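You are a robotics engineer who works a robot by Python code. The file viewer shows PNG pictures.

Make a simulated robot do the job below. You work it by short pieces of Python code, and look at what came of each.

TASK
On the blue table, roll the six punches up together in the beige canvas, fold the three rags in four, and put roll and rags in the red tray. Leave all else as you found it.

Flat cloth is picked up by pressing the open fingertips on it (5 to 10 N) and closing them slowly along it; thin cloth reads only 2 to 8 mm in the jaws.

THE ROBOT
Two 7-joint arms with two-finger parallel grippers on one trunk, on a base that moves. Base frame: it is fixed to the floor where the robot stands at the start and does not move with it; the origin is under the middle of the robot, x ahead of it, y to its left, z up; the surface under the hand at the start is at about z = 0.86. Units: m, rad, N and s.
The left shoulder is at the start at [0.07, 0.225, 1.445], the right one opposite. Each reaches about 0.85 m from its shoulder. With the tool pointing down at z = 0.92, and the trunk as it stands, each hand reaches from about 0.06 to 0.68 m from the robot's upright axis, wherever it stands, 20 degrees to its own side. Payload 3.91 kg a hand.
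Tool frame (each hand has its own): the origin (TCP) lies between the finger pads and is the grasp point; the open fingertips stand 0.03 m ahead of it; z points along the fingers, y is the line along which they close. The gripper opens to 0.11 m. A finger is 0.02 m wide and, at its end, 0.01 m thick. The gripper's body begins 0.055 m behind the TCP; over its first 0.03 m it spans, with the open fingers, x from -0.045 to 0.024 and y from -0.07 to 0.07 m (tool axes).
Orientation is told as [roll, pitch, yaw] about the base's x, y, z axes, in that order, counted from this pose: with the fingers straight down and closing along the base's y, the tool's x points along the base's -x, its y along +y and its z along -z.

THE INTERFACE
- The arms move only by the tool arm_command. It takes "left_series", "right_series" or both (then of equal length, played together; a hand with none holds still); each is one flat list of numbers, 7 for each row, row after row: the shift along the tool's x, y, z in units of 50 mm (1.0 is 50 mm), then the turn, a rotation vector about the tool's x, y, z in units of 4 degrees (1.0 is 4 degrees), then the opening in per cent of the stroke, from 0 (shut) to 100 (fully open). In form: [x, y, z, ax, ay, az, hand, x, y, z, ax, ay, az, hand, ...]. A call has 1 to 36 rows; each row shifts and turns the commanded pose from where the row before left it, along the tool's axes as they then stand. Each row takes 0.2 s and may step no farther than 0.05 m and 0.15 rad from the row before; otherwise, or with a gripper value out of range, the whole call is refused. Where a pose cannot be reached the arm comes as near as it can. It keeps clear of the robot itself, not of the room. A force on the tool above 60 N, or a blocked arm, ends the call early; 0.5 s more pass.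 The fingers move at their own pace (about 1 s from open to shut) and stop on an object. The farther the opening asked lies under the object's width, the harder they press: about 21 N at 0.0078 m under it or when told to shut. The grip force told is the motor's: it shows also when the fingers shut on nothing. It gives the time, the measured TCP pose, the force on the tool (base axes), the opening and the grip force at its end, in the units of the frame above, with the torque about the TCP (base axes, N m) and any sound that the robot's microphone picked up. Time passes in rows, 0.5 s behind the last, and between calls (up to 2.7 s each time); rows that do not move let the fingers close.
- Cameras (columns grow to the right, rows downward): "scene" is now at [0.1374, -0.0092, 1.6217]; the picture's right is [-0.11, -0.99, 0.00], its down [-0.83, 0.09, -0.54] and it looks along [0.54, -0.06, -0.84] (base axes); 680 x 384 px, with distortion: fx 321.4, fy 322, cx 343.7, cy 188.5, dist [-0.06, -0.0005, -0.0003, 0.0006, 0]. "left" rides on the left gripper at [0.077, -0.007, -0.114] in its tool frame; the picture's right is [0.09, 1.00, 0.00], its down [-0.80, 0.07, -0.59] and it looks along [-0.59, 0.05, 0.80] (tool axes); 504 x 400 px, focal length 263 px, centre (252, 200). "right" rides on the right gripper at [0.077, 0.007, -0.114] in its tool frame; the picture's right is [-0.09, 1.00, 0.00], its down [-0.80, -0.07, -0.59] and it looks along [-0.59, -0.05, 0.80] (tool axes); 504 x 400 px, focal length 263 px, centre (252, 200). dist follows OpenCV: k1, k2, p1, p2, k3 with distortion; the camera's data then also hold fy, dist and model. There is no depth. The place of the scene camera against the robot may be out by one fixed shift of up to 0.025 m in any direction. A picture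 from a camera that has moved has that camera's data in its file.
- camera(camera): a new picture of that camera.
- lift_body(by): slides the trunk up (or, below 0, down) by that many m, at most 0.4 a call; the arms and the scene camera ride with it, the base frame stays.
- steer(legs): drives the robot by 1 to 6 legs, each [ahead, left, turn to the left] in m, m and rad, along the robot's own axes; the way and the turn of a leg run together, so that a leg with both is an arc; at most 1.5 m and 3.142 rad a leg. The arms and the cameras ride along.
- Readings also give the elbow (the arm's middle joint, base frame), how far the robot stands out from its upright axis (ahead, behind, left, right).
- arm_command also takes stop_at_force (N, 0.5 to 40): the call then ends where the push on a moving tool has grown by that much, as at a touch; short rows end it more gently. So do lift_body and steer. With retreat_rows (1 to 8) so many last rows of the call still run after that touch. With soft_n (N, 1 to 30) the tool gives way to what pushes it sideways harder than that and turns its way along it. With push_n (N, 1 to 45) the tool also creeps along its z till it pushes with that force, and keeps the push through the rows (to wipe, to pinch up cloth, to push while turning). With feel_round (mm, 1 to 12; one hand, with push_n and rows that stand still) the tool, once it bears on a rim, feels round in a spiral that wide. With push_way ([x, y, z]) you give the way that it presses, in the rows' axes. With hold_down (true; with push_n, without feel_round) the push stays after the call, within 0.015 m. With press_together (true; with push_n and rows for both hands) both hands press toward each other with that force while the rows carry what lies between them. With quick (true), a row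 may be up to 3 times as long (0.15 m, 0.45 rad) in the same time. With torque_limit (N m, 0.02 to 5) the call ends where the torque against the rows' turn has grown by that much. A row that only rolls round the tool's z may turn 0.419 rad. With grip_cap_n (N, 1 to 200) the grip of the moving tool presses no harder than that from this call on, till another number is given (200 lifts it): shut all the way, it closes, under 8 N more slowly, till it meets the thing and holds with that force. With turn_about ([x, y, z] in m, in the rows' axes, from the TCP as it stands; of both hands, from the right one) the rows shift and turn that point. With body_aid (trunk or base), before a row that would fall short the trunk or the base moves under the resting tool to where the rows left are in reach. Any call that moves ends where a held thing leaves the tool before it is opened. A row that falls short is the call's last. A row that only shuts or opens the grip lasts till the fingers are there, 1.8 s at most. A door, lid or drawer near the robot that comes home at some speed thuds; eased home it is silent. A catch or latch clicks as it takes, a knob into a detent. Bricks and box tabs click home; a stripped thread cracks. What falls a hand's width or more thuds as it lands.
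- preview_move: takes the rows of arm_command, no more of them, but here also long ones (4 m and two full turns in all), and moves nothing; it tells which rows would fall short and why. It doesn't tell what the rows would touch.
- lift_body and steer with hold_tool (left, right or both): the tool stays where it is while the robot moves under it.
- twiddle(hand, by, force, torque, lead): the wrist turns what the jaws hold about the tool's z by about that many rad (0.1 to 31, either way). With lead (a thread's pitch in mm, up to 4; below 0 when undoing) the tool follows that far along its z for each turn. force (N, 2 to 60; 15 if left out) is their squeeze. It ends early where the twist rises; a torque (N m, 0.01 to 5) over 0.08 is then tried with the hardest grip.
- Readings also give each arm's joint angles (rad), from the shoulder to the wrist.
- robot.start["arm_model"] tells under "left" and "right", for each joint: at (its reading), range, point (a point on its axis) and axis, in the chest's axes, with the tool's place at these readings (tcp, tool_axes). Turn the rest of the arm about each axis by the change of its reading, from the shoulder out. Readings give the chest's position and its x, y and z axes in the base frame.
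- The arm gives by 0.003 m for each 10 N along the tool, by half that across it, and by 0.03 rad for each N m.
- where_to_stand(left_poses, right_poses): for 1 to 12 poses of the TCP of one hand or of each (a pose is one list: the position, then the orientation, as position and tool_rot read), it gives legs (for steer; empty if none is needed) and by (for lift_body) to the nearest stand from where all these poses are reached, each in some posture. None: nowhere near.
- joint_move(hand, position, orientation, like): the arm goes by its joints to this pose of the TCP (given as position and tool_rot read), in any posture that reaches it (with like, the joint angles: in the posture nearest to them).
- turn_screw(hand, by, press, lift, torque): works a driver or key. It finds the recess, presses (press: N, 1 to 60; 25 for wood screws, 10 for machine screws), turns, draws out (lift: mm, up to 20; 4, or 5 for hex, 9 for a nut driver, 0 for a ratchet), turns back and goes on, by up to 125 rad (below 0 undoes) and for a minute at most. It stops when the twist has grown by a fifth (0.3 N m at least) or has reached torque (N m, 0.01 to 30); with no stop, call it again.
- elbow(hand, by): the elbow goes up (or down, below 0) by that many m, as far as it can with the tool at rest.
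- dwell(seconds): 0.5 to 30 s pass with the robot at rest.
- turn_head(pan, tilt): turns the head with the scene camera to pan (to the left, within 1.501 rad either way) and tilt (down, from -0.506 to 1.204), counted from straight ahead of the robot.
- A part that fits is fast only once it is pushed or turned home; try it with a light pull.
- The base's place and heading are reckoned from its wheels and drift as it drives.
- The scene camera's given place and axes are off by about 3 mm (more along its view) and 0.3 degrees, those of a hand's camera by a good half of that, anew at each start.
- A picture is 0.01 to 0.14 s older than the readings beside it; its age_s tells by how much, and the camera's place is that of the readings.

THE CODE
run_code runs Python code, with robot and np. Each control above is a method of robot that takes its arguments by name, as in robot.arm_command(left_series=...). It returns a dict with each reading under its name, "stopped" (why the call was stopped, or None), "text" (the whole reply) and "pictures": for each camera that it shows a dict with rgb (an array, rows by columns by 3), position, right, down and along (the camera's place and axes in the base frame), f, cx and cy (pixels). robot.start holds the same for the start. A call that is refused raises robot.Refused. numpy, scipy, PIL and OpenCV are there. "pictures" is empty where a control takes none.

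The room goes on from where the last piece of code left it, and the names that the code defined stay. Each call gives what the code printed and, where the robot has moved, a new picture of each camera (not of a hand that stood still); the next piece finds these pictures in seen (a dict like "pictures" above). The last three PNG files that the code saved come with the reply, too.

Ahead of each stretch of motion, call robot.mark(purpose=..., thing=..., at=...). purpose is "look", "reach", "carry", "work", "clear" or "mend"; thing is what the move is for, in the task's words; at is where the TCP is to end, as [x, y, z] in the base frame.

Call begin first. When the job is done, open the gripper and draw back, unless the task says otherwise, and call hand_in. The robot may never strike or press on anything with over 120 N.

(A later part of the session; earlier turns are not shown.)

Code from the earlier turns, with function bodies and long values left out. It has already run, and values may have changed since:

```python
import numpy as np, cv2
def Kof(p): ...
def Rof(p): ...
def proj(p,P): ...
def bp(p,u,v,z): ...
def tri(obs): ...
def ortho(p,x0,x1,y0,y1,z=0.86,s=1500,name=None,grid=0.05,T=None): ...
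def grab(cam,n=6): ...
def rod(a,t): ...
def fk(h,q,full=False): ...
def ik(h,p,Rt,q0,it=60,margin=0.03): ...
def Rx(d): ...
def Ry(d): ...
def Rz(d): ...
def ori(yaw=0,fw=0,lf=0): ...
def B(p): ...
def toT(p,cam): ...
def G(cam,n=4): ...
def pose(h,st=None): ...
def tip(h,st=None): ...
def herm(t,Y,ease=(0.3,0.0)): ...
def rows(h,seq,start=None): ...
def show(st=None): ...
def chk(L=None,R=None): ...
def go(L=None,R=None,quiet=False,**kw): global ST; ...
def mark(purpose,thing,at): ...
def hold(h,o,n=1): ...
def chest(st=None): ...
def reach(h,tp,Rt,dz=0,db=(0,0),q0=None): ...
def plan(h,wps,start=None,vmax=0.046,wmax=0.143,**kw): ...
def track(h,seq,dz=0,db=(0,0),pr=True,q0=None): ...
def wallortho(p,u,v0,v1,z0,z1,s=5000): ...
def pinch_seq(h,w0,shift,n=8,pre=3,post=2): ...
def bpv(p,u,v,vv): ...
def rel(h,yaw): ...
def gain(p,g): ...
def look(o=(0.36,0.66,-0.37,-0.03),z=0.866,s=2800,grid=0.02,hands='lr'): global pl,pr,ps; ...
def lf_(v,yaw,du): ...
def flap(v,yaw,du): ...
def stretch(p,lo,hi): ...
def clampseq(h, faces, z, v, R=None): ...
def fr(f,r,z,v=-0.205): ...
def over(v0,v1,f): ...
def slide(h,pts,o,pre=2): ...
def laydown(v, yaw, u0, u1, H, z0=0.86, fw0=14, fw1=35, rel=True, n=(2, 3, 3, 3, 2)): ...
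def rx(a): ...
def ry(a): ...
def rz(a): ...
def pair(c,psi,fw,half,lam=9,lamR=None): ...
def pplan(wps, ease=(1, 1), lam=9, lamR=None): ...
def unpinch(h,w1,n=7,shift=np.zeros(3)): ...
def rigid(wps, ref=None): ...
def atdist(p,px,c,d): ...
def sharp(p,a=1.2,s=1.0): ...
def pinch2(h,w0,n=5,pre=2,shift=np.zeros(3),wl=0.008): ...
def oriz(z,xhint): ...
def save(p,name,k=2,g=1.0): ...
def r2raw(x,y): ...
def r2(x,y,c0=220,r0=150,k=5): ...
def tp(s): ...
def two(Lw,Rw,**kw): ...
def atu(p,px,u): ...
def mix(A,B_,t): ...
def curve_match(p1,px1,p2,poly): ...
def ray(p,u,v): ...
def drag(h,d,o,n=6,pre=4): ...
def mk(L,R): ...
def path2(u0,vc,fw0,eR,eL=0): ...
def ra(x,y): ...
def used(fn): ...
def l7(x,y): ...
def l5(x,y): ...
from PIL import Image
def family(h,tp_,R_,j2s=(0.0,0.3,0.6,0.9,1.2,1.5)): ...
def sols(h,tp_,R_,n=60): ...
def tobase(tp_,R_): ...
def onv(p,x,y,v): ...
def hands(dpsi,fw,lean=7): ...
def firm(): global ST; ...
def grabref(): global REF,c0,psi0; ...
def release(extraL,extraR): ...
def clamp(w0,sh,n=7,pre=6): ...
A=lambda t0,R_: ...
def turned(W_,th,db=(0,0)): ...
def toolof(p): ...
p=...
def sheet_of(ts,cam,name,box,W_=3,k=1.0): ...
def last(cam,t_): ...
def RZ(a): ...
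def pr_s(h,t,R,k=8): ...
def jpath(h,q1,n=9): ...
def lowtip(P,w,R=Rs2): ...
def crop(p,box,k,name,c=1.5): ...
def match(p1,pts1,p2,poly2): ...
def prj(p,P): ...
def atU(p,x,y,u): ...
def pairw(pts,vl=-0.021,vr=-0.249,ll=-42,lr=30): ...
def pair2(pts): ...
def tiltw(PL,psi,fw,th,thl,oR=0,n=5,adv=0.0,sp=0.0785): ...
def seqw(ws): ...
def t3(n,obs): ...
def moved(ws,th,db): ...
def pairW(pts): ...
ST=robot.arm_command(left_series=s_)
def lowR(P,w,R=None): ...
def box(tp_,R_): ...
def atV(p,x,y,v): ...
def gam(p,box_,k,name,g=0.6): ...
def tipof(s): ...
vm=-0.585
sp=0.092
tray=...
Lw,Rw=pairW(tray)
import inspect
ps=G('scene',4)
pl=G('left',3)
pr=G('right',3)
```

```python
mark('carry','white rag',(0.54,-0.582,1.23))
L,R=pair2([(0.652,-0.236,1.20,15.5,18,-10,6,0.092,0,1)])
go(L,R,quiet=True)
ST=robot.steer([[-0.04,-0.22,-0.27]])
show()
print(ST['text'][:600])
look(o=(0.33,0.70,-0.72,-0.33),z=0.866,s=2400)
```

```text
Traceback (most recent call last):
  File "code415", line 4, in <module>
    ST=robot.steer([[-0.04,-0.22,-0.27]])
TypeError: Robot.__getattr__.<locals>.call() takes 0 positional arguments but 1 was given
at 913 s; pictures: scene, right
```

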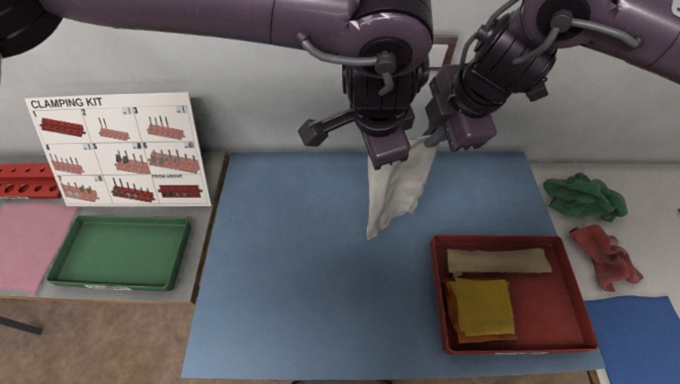

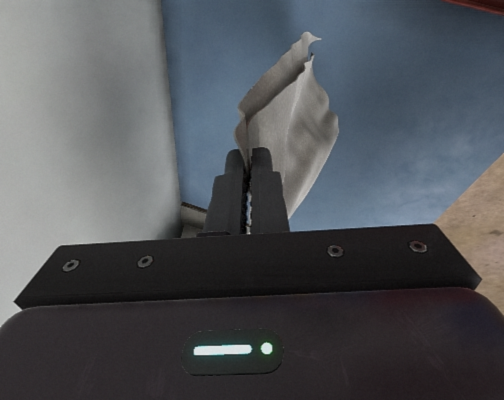

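```python
ST=robot.steer(legs=[[-0.04,-0.22,-0.27]])
show()
print(ST['text'][:400])
look(o=(0.33,0.70,-0.72,-0.33),z=0.866,s=2400)
```

```text
left tip [ 0.5374 -0.5374  1.1995] z [ 0.309 -0.157 -0.938] x [ 0.     0.986 -0.165] open 0.0042 gf 21.2 F [-0.9 -3.  -1.7] q [ 1.91  0.13 -1.8   1.73 -1.27 -0.06  1.91]
right tip [ 0.5363 -0.6318  1.1996] z [ 0.313  0.099 -0.945] x [-0.002 -0.994 -0.105] open 0.0029 gf 21.2 F [ 0.7  3.  -0.1] q [ 1.67  0.87 -1.56  1.95 -1.33 -0.07  0.82]
t 915.6 stopped None chest [ 0.088 -0.355  1.442] {'stops so far': 2}
time: 915.6
left_position: [0.679, -0.3188, 1.2276]
left_tool_rot: [0.314, -0.166, -1.22]
left_force: [0.2, -3.1, -1.7]
left_wrist_torque: [-0.25, 0.01, 0.04]
left_opening: 0.0042
left_finger_force: 21.2
left_joint angles: [1.906, 0.129, -1.799, 1.733, -1.274, -0.056, 1.909]
left_elbow: [0.534, -0.029, 1.537]
right_position: [0.713, -0.415, 1.2279]
right_tool_rot: [-0.318, -0.105, 1.92]
right_forc
at 918 s; pictures: scene, right, left, o.png, l.png, r.png
```

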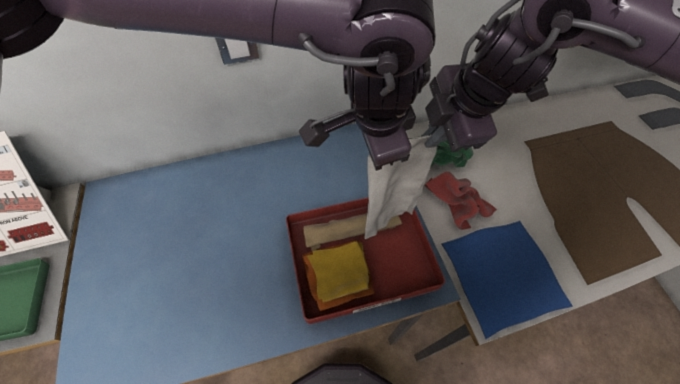

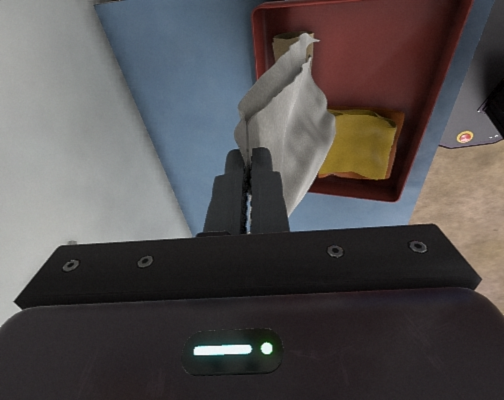

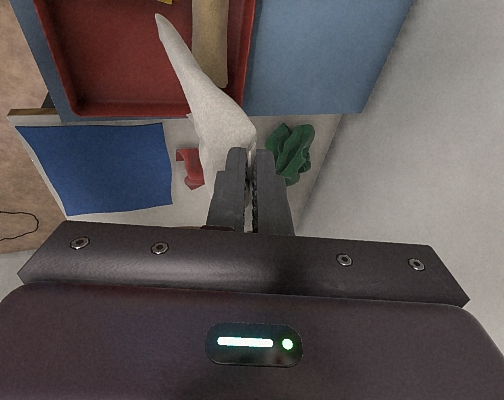

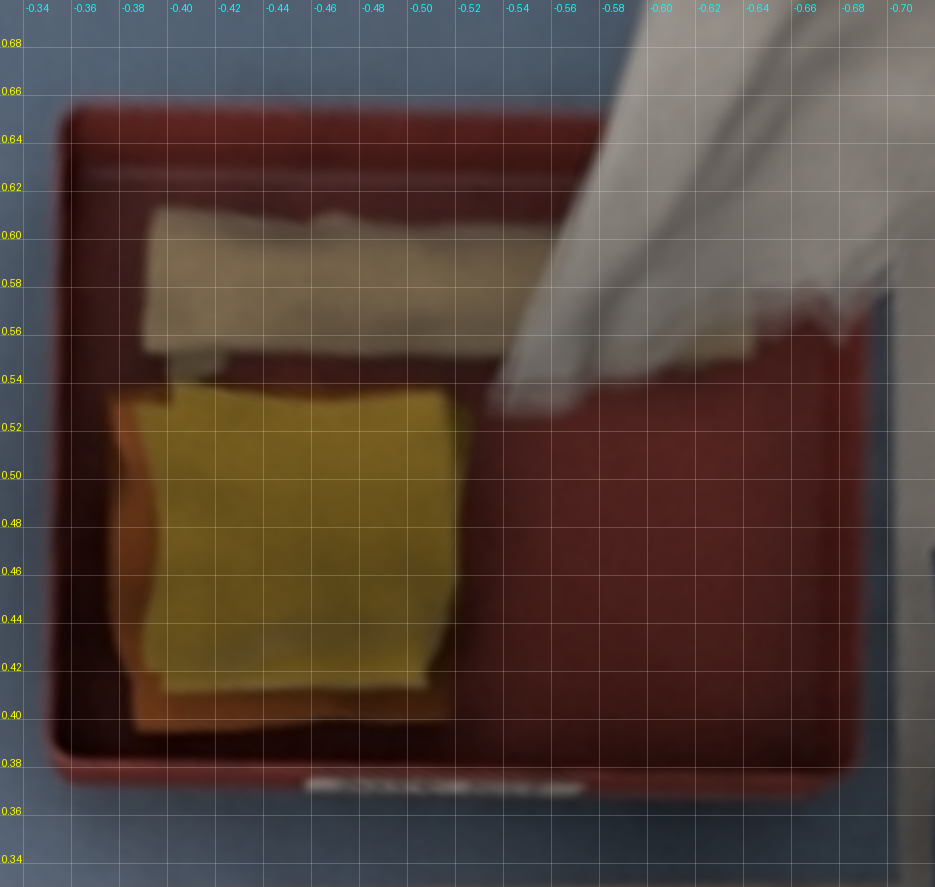

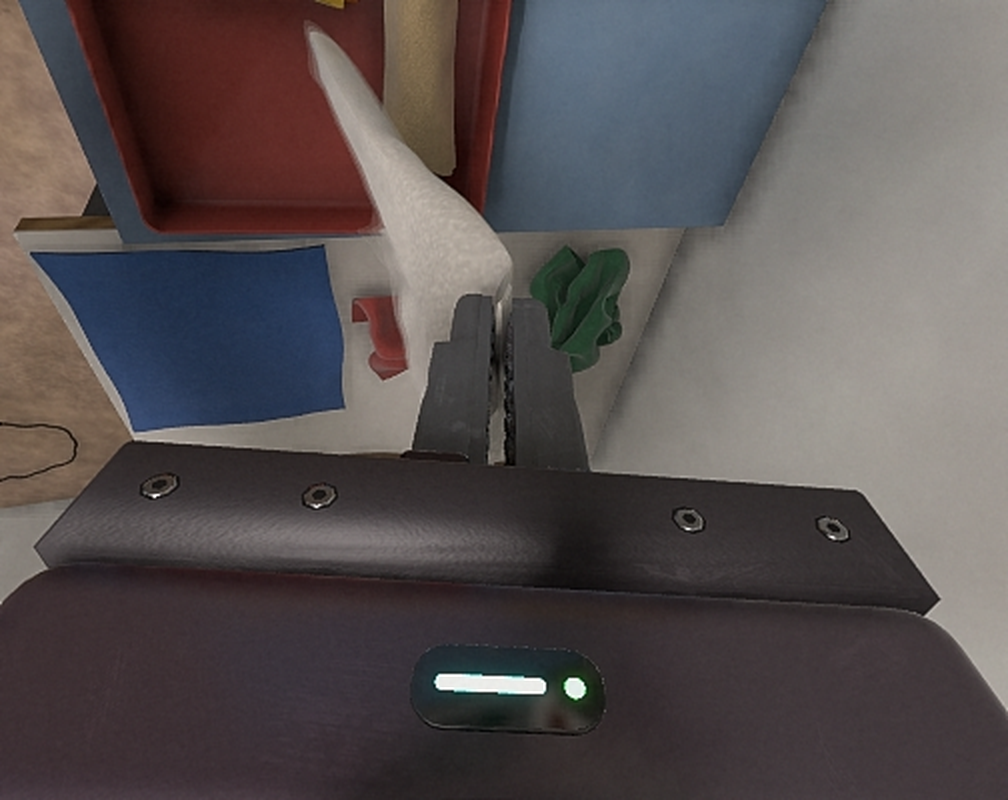

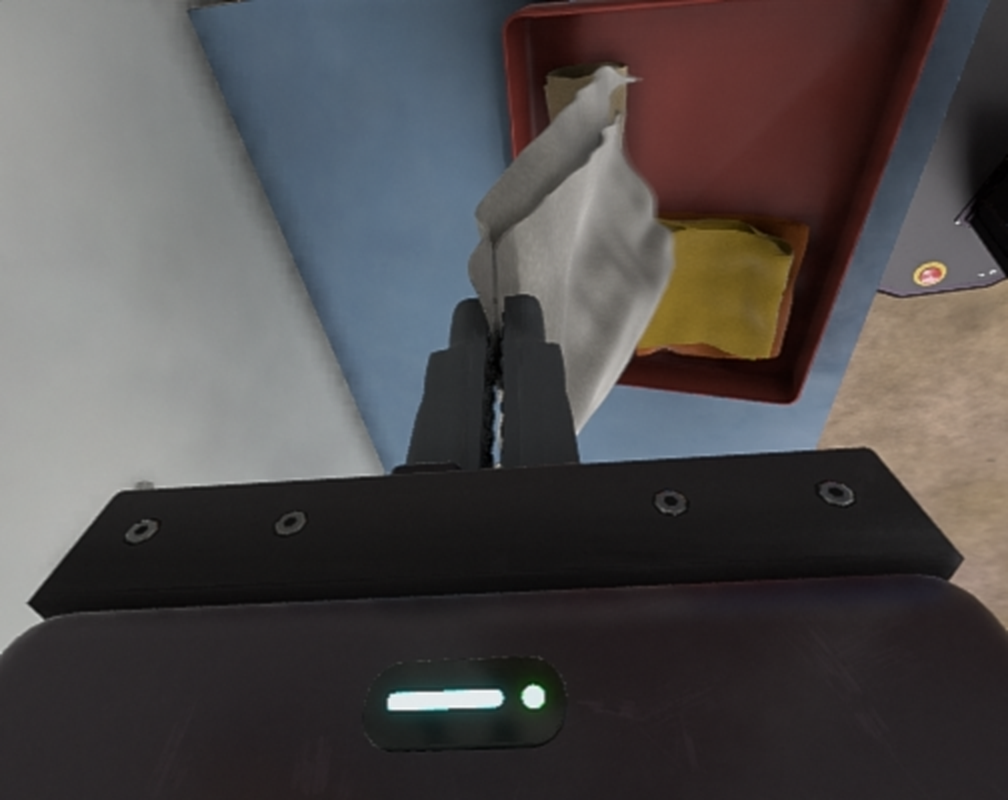

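```python
ps=G('scene',4); pl=G('left',3); pr=G('right',3)
ortho(pl,0.33,0.70,-0.72,-0.45,z=0.90,s=2400,name='o.png',grid=0.02)
ortho(pr,0.33,0.70,-0.72,-0.33,z=0.90,s=2400,name='o2.png',grid=0.02)
crop(ps,(270,120,470,330),5,'c.png',1.0)
```

```text
at 919 s; pictures: o.png, o2.png, c.png
```

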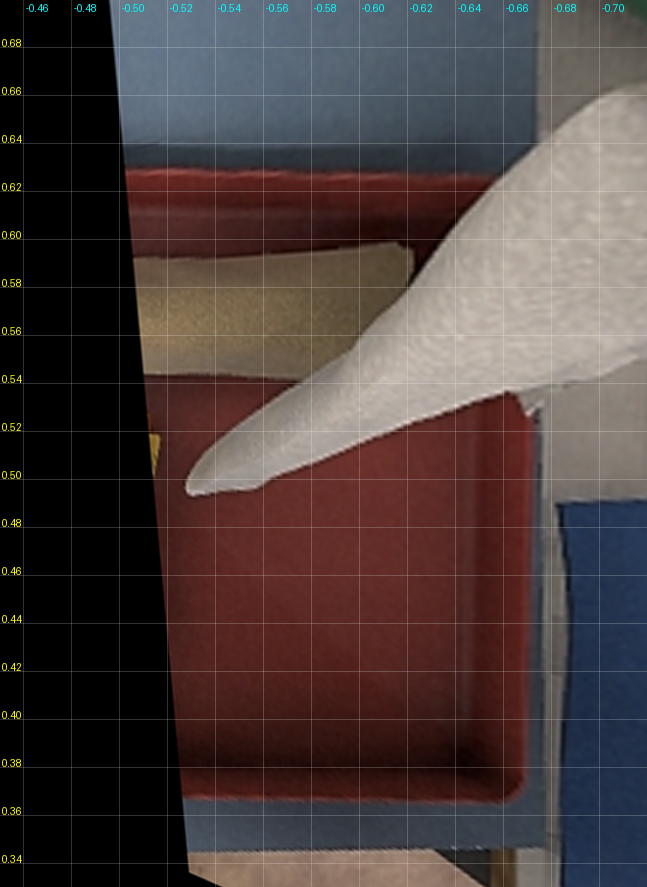

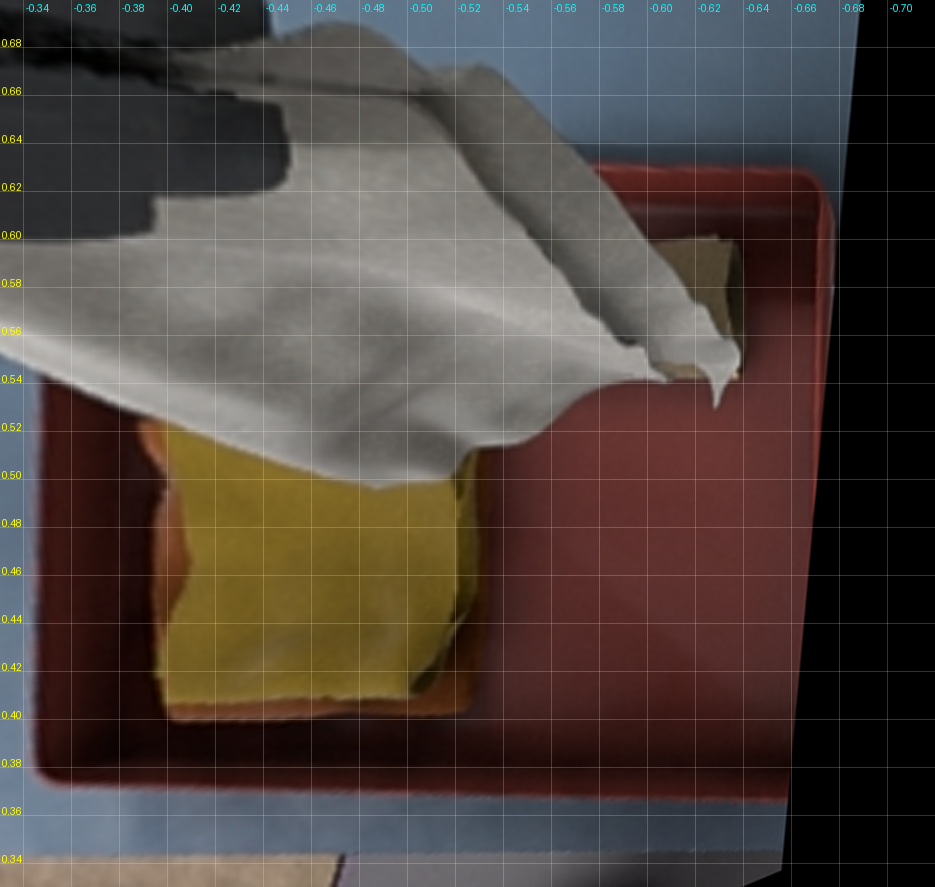

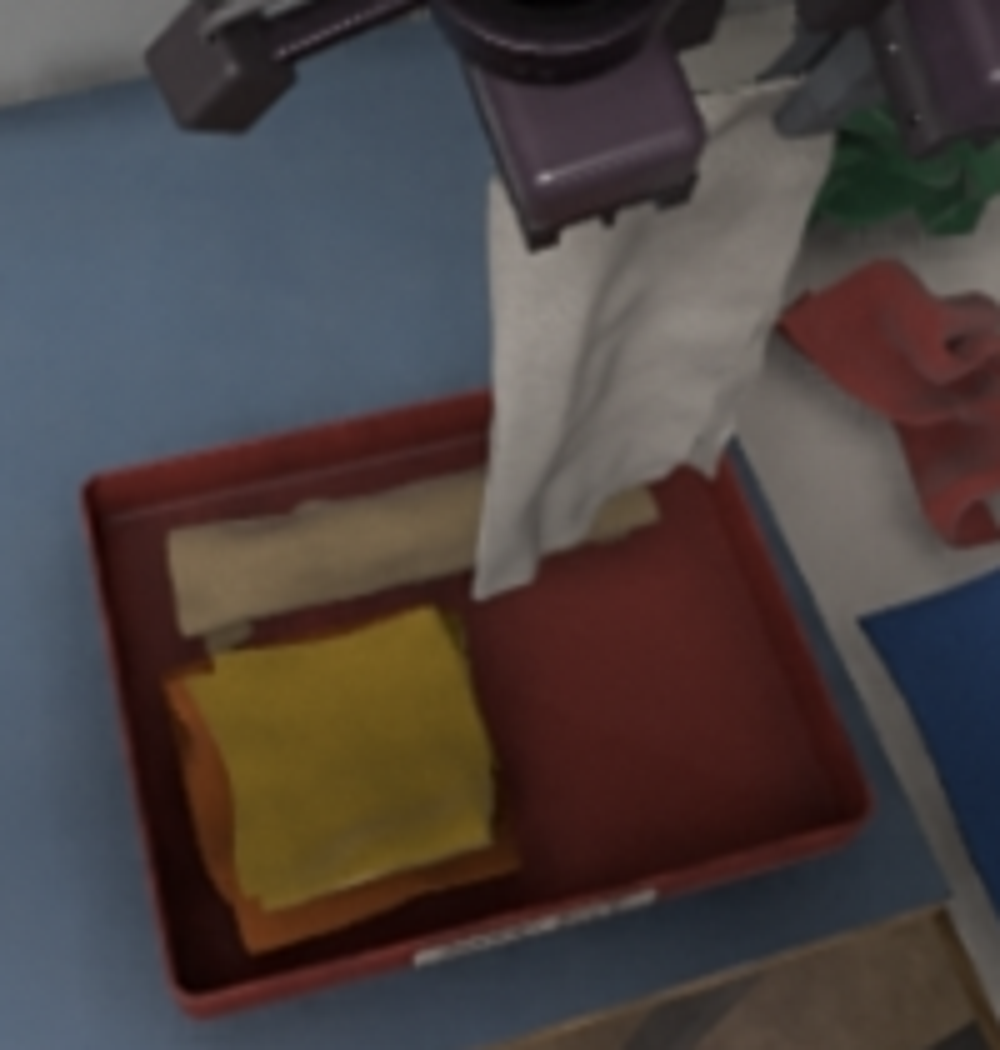

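```python
crop(pl,(120,0,270,150),6,'l.png',1.0); crop(pr,(230,10,380,160),6,'r.png',1.0)
def pr2(p,X):
    d=np.array(X)-p['position']; return d
print(pl.keys())
t3('foldcorner',[(ps,365.6,239.6),(pl,153,11)])
t3('outercorner',[(ps,413,215),(pr,319.5,40)])
```

```text
dict_keys(['position', 'right', 'down', 'along', 'f', 'cx', 'cy', 'age_s', 'rgb', 'cam', 't'])
foldcorner [ 0.4949 -0.5184  0.955 ] 4.3
outercorner [ 0.5237 -0.6434  0.9638] 2.4
at 919 s; pictures: l.png, r.png
```

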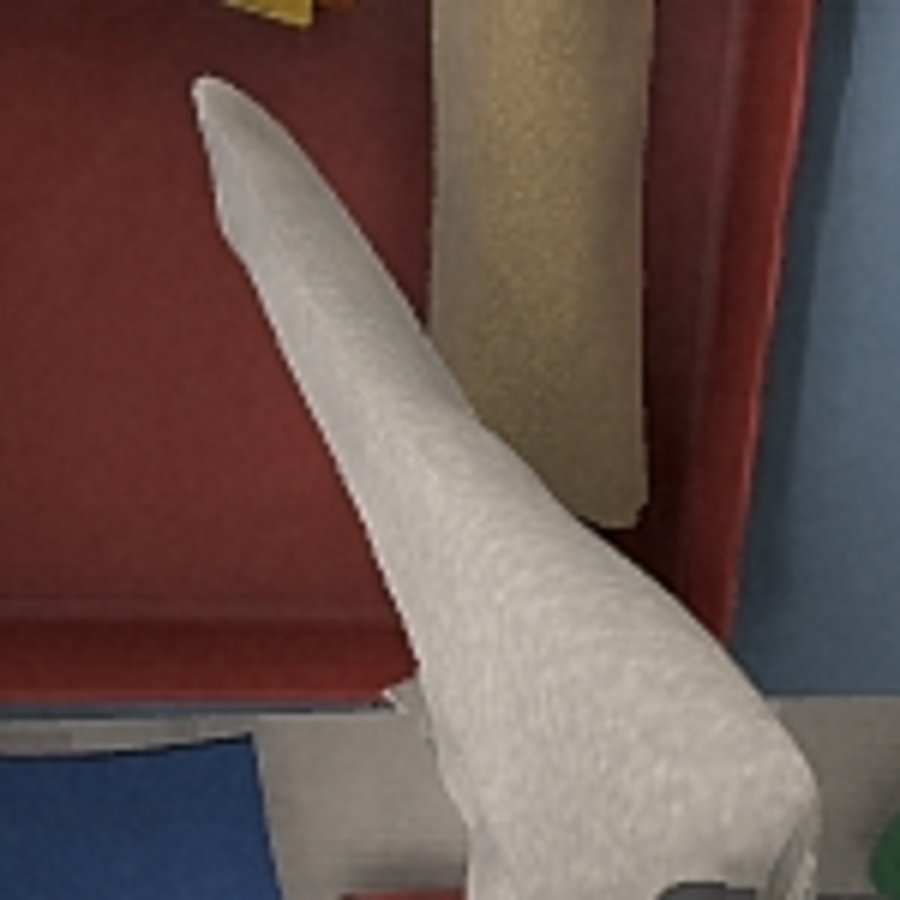

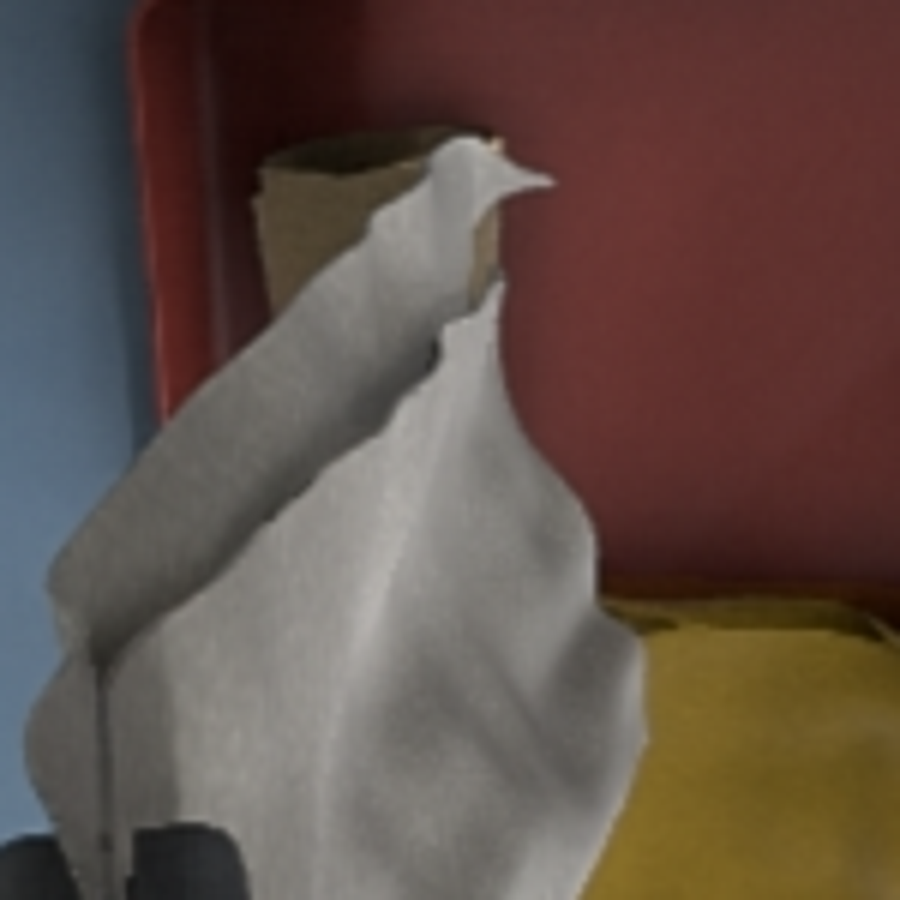

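```python
mark('work','white rag',(0.424,-0.589,1.15))
pts=[(0.495,-0.589,1.16,0,19,-11,6,0.092,0,4),(0.458,-0.590,1.128,0,21,-12,6,0.092,0,3),(0.424,-0.590,1.122,0,21,-12,6,0.092,0,4)]
pts2=[(0.47,-0.589,1.07,0,10,-12,6,0.092,0,4),(0.54,-0.588,0.99,0,5,-12,6,0.092,0,6),(0.48,-0.588,0.955,0,18,-12,6,0.092,0,4),(0.43,-0.588,0.885,0,25,-12,6,0.092,0,5)]
L,R=pair2(pts+pts2); print(len(L),len(R))
t=chk(L,R)['text']; print(t[:600])
for h,s in (('left',L),('right',R)):
    q=np.array(track(h,s,pr=False)); print(h,q.min(0).round(2),q.max(0).round(2))
```

```text
30 30
left 30 rows; max step 0.023 m 0.068 rad
right 30 rows; max step 0.023 m 0.068 rad
every row is in reach
every row is in reach
left [ 1.22 -0.2  -2.28  1.38 -1.29 -0.72  1.61  0.  ] [ 1.89  0.12 -1.81  1.91 -0.84 -0.06  2.3   0.29]
right [ 1.02  0.62 -2.    1.46 -1.31 -0.54  0.21  0.  ] [ 1.66  1.2  -1.57  2.34 -0.23 -0.09  0.82  0.22]
at 919 s; pictures: scene
```

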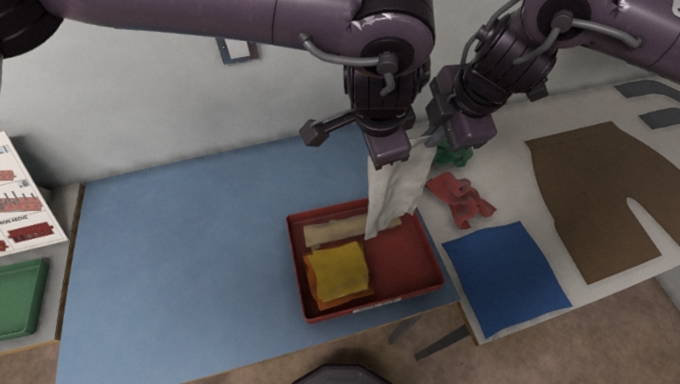

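```python
L,R=pair2(pts)
go(L,R,quiet=True)
show()
ps=G('scene',3); pl=G('left',2); pr=G('right',2)
crop(ps,(270,150,470,340),5,'c.png',1.0)
Image.fromarray(np.clip(pl['rgb'],0,255).astype(np.uint8)).resize((1008,800),Image.LANCZOS).save('l.png')
Image.fromarray(np.clip(pr['rgb'],0,255).astype(np.uint8)).resize((1008,800),Image.LANCZOS).save('r.png')
```

```text
left tip [ 0.4245 -0.5424  1.122 ] z [ 0.358 -0.195 -0.913] x [-0.003  0.978 -0.209] open 0.0042 gf 21.0 F [ 2.  -2.7 -1.8] q [ 1.83 -0.1  -1.9   1.93 -1.24 -0.3   2.34]
right tip [ 0.4253 -0.6339  1.1221] z [ 0.354  0.094 -0.931] x [-0.006 -0.995 -0.103] open 0.0029 gf 20.8 F [ 0.9  0.  -0.2] q [ 1.54  1.2  -1.73  2.34 -1.12 -0.34  0.81]
t 921.1 stopped None chest [ 0.088 -0.354  1.443] {"left joints allow a turn about the tool's z of": [2.443, -0.698], "right joints allow a turn about the tool's z of": [2.094, -3.84], 'stops so far': 2}
at 922 s; pictures: scene, right, left, c.png, l.png, r.png
```

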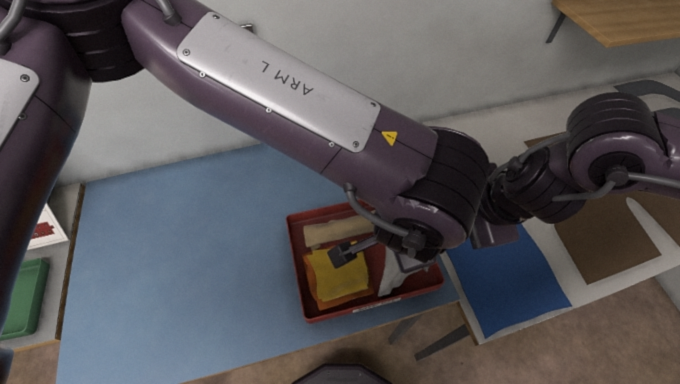

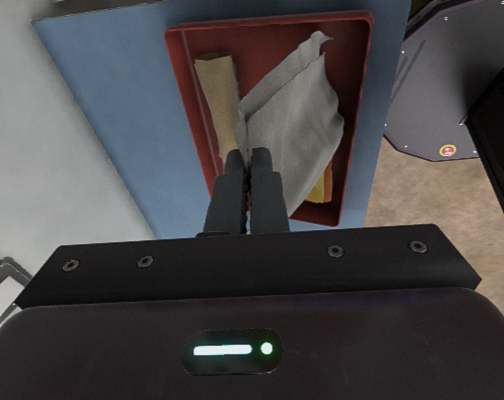

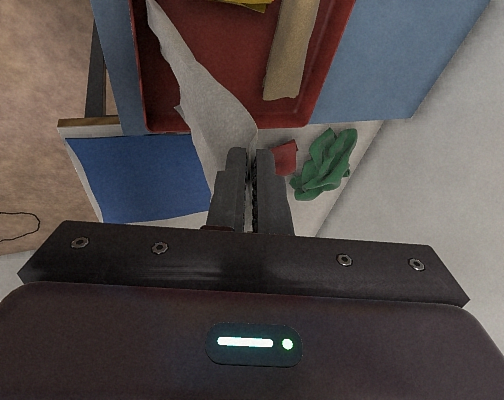

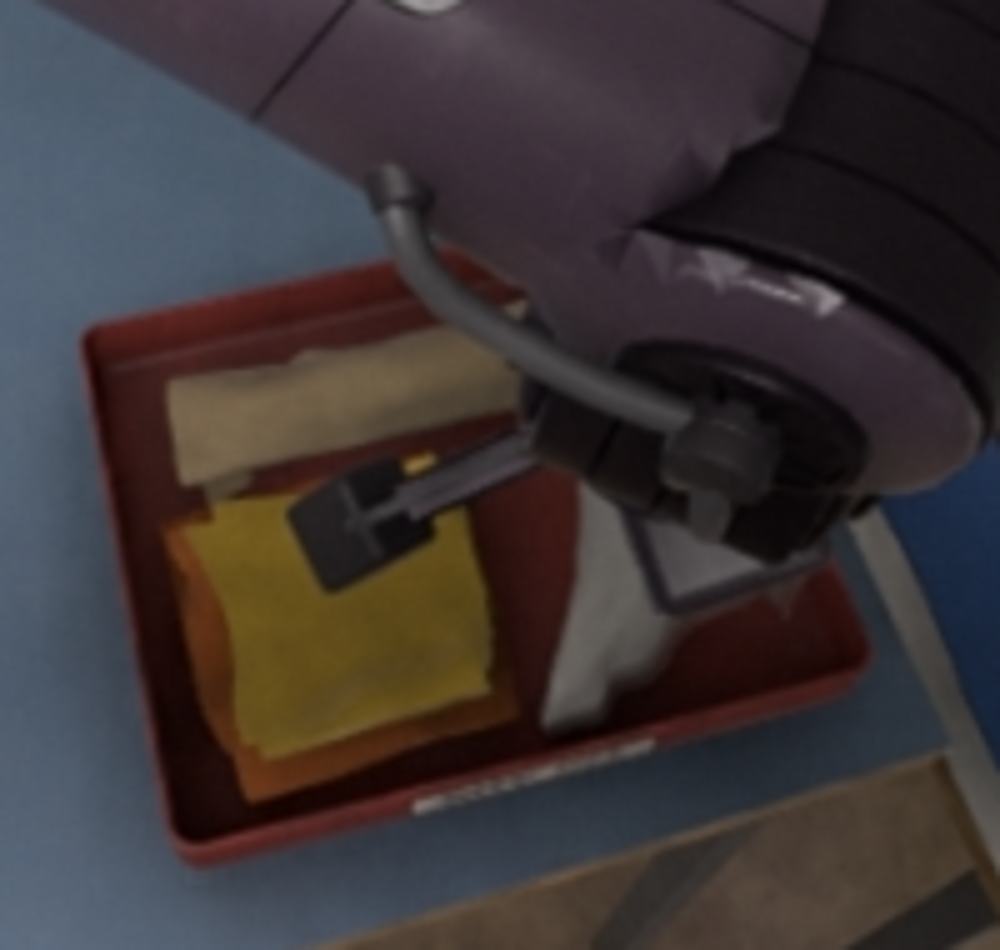

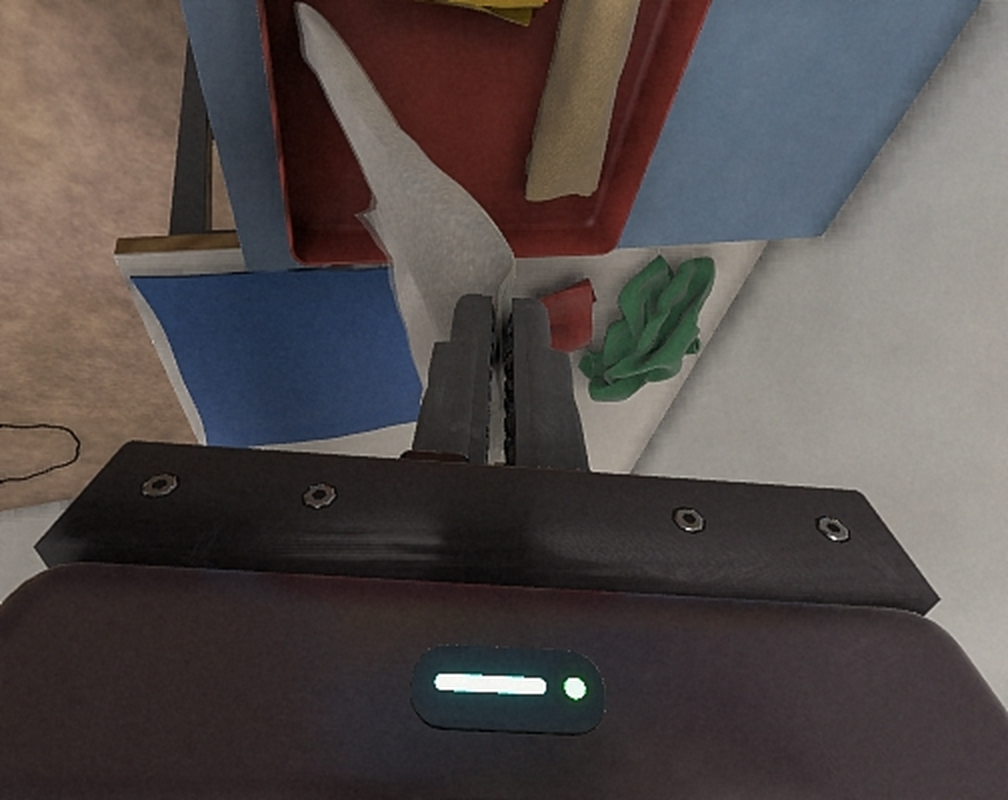

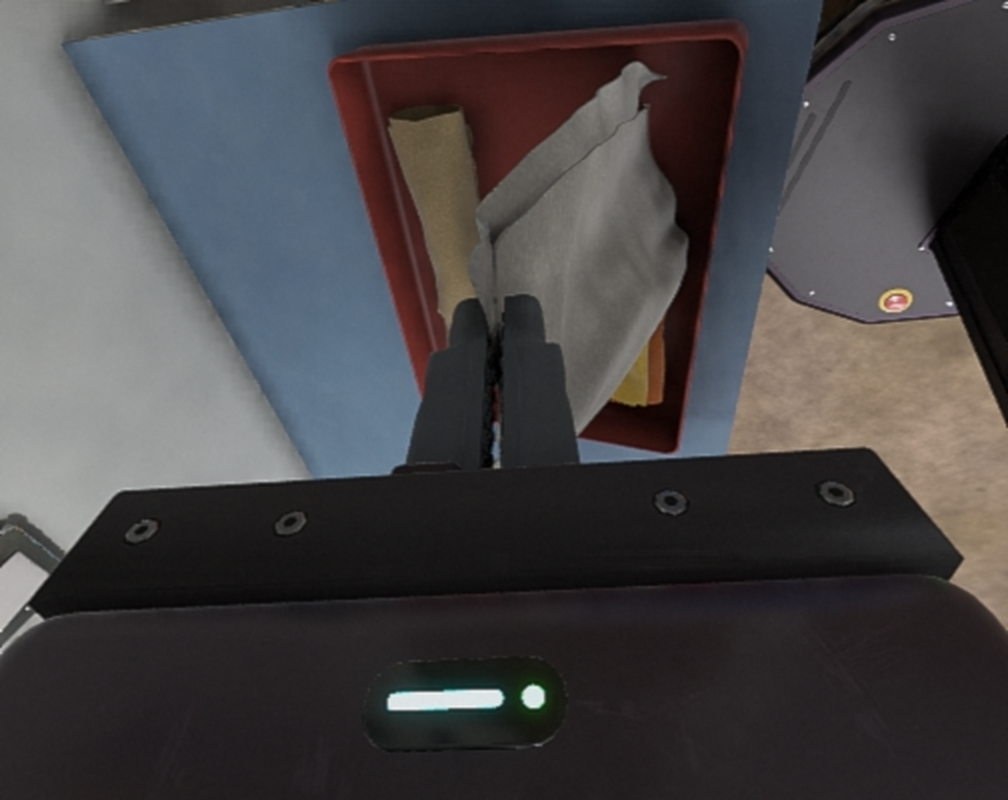

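```python
mark('work','white rag',(0.525,-0.589,1.025))
L,R=pair2([(0.442,-0.590,1.095,0,17,-12,6,0.092,0,3),(0.478,-0.590,1.057,0,11,-12,6,0.092,0,4),(0.528,-0.590,0.995,0,5,-12,6,0.092,0,6)])
go(L,R,quiet=True)
show()
ps=G('scene',3); pl=G('left',2); pr=G('right',2)
crop(ps,(270,150,470,340),5,'c.png',1.0)
Image.fromarray(np.clip(pl['rgb'],0,255).astype(np.uint8)).resize((1008,800),Image.LANCZOS).save('l.png')
Image.fromarray(np.clip(pr['rgb'],0,255).astype(np.uint8)).resize((1008,800),Image.LANCZOS).save('r.png')
```

```text
left tip [ 0.5291 -0.5437  0.9958] z [ 0.089 -0.206 -0.975] x [-0.002  0.978 -0.207] open 0.0042 gf 20.0 F [-2.2 -3.8 -0.8] q [ 1.57  0.05 -2.12  1.44 -0.83 -0.06  1.7 ]
right tip [ 0.5294 -0.6354  0.9961] z [ 0.095  0.106 -0.99 ] x [ 0.008 -0.994 -0.106] open 0.0029 gf 20.5 F [1.  0.2 0.9] q [ 1.37  0.68 -1.8   1.55 -1.07 -0.11  0.57]
t 925.1 stopped None chest [ 0.091 -0.353  1.444] {"left joints allow a turn about the tool's z of": [5.061, -2.443], "right joints allow a turn about the tool's z of": [2.618, -3.84], 'stops so far': 2}
at 925 s; pictures: scene, right, left, c.png, l.png, r.png
```

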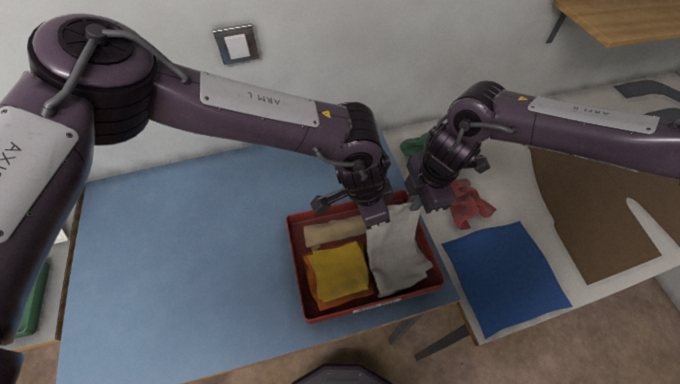

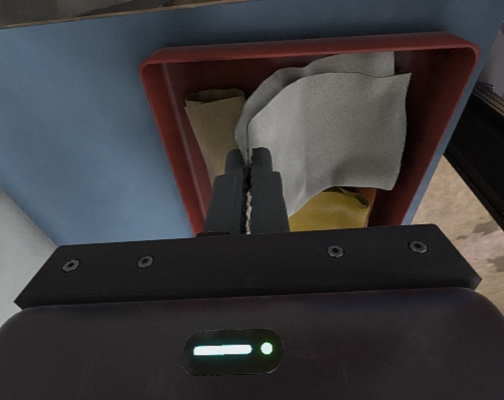

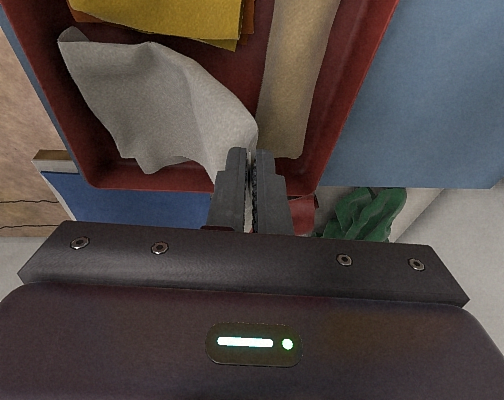

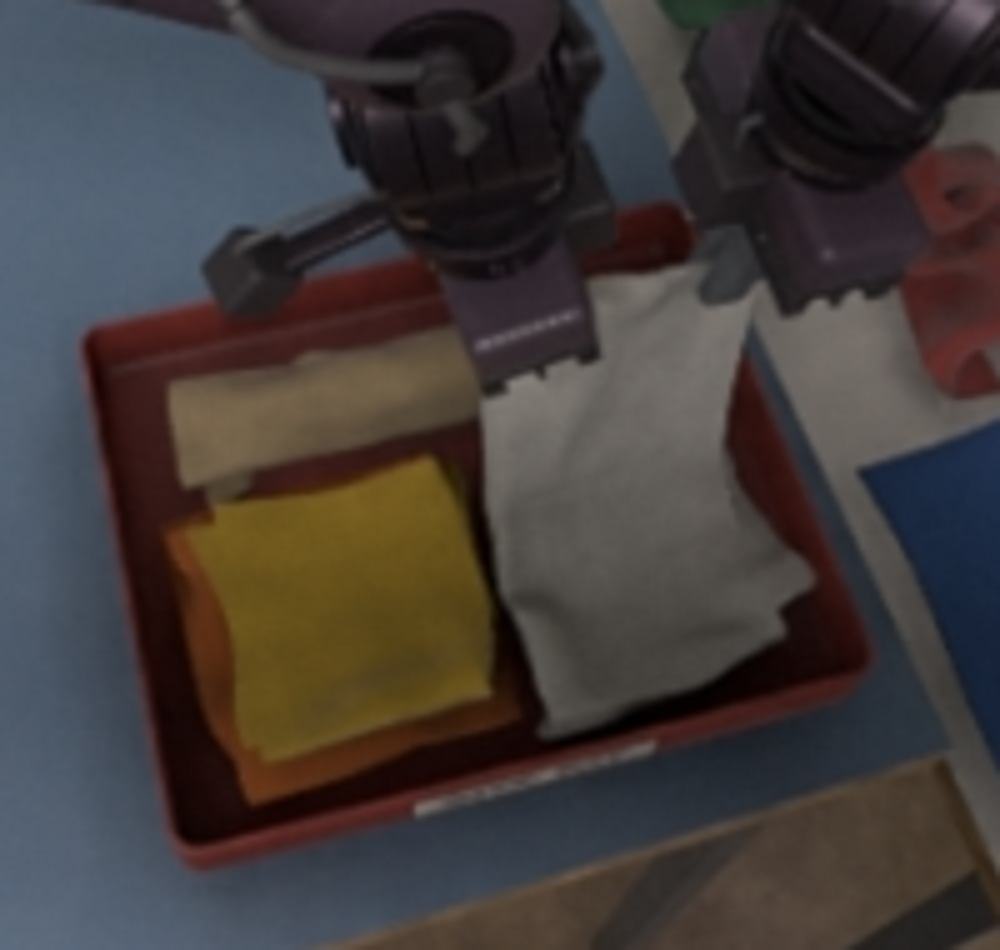

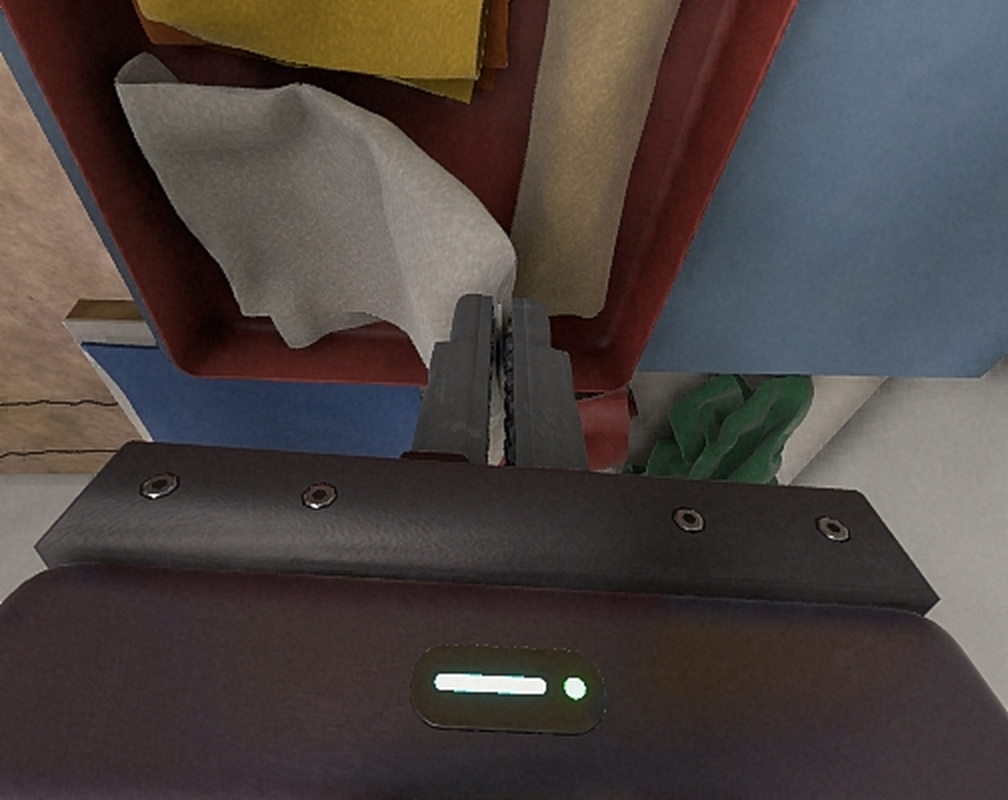

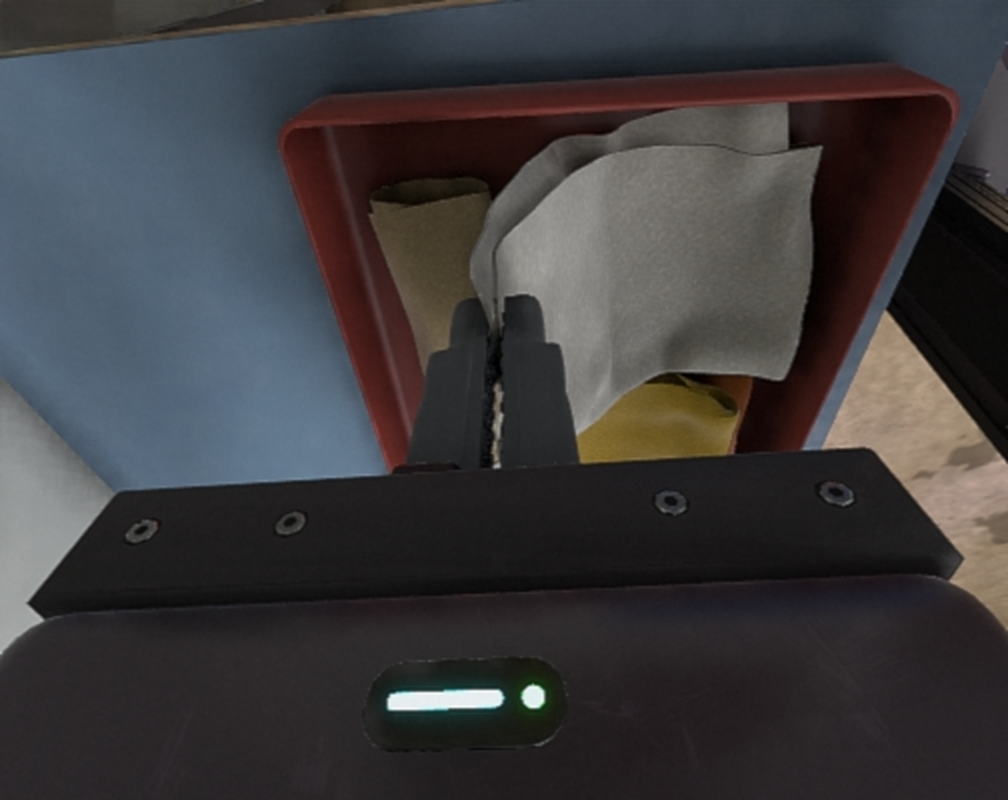

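```python
t3('inner corner',[(pl,122.5,157.5),(pr,410.5,73.5),(ps,270+783/5,150+637/5)])
t3('fold corner',[(pl,59,39),(pr,391.5,190),(ps,270+541/5,150+737/5)])
t3('outer corner',[(pl,147,174),(ps,270+815/5,150+585/5)])
ortho(pl,0.35,0.62,-0.70,-0.48,z=0.868,s=3200,name='o.png',grid=0.02)
ortho(pr,0.35,0.62,-0.70,-0.48,z=0.868,s=3200,name='o2.png',grid=0.02)
gam(pl,(40,10,260,200),5,'l.png',0.7)
```

```text
inner corner [ 0.3992 -0.6439  0.879 ] 2.3
fold corner [ 0.3857 -0.5202  0.8887] 3.0
outer corner [ 0.4191 -0.6736  0.8723] 0.6
at 925 s; pictures: o.png, o2.png, l.png
```

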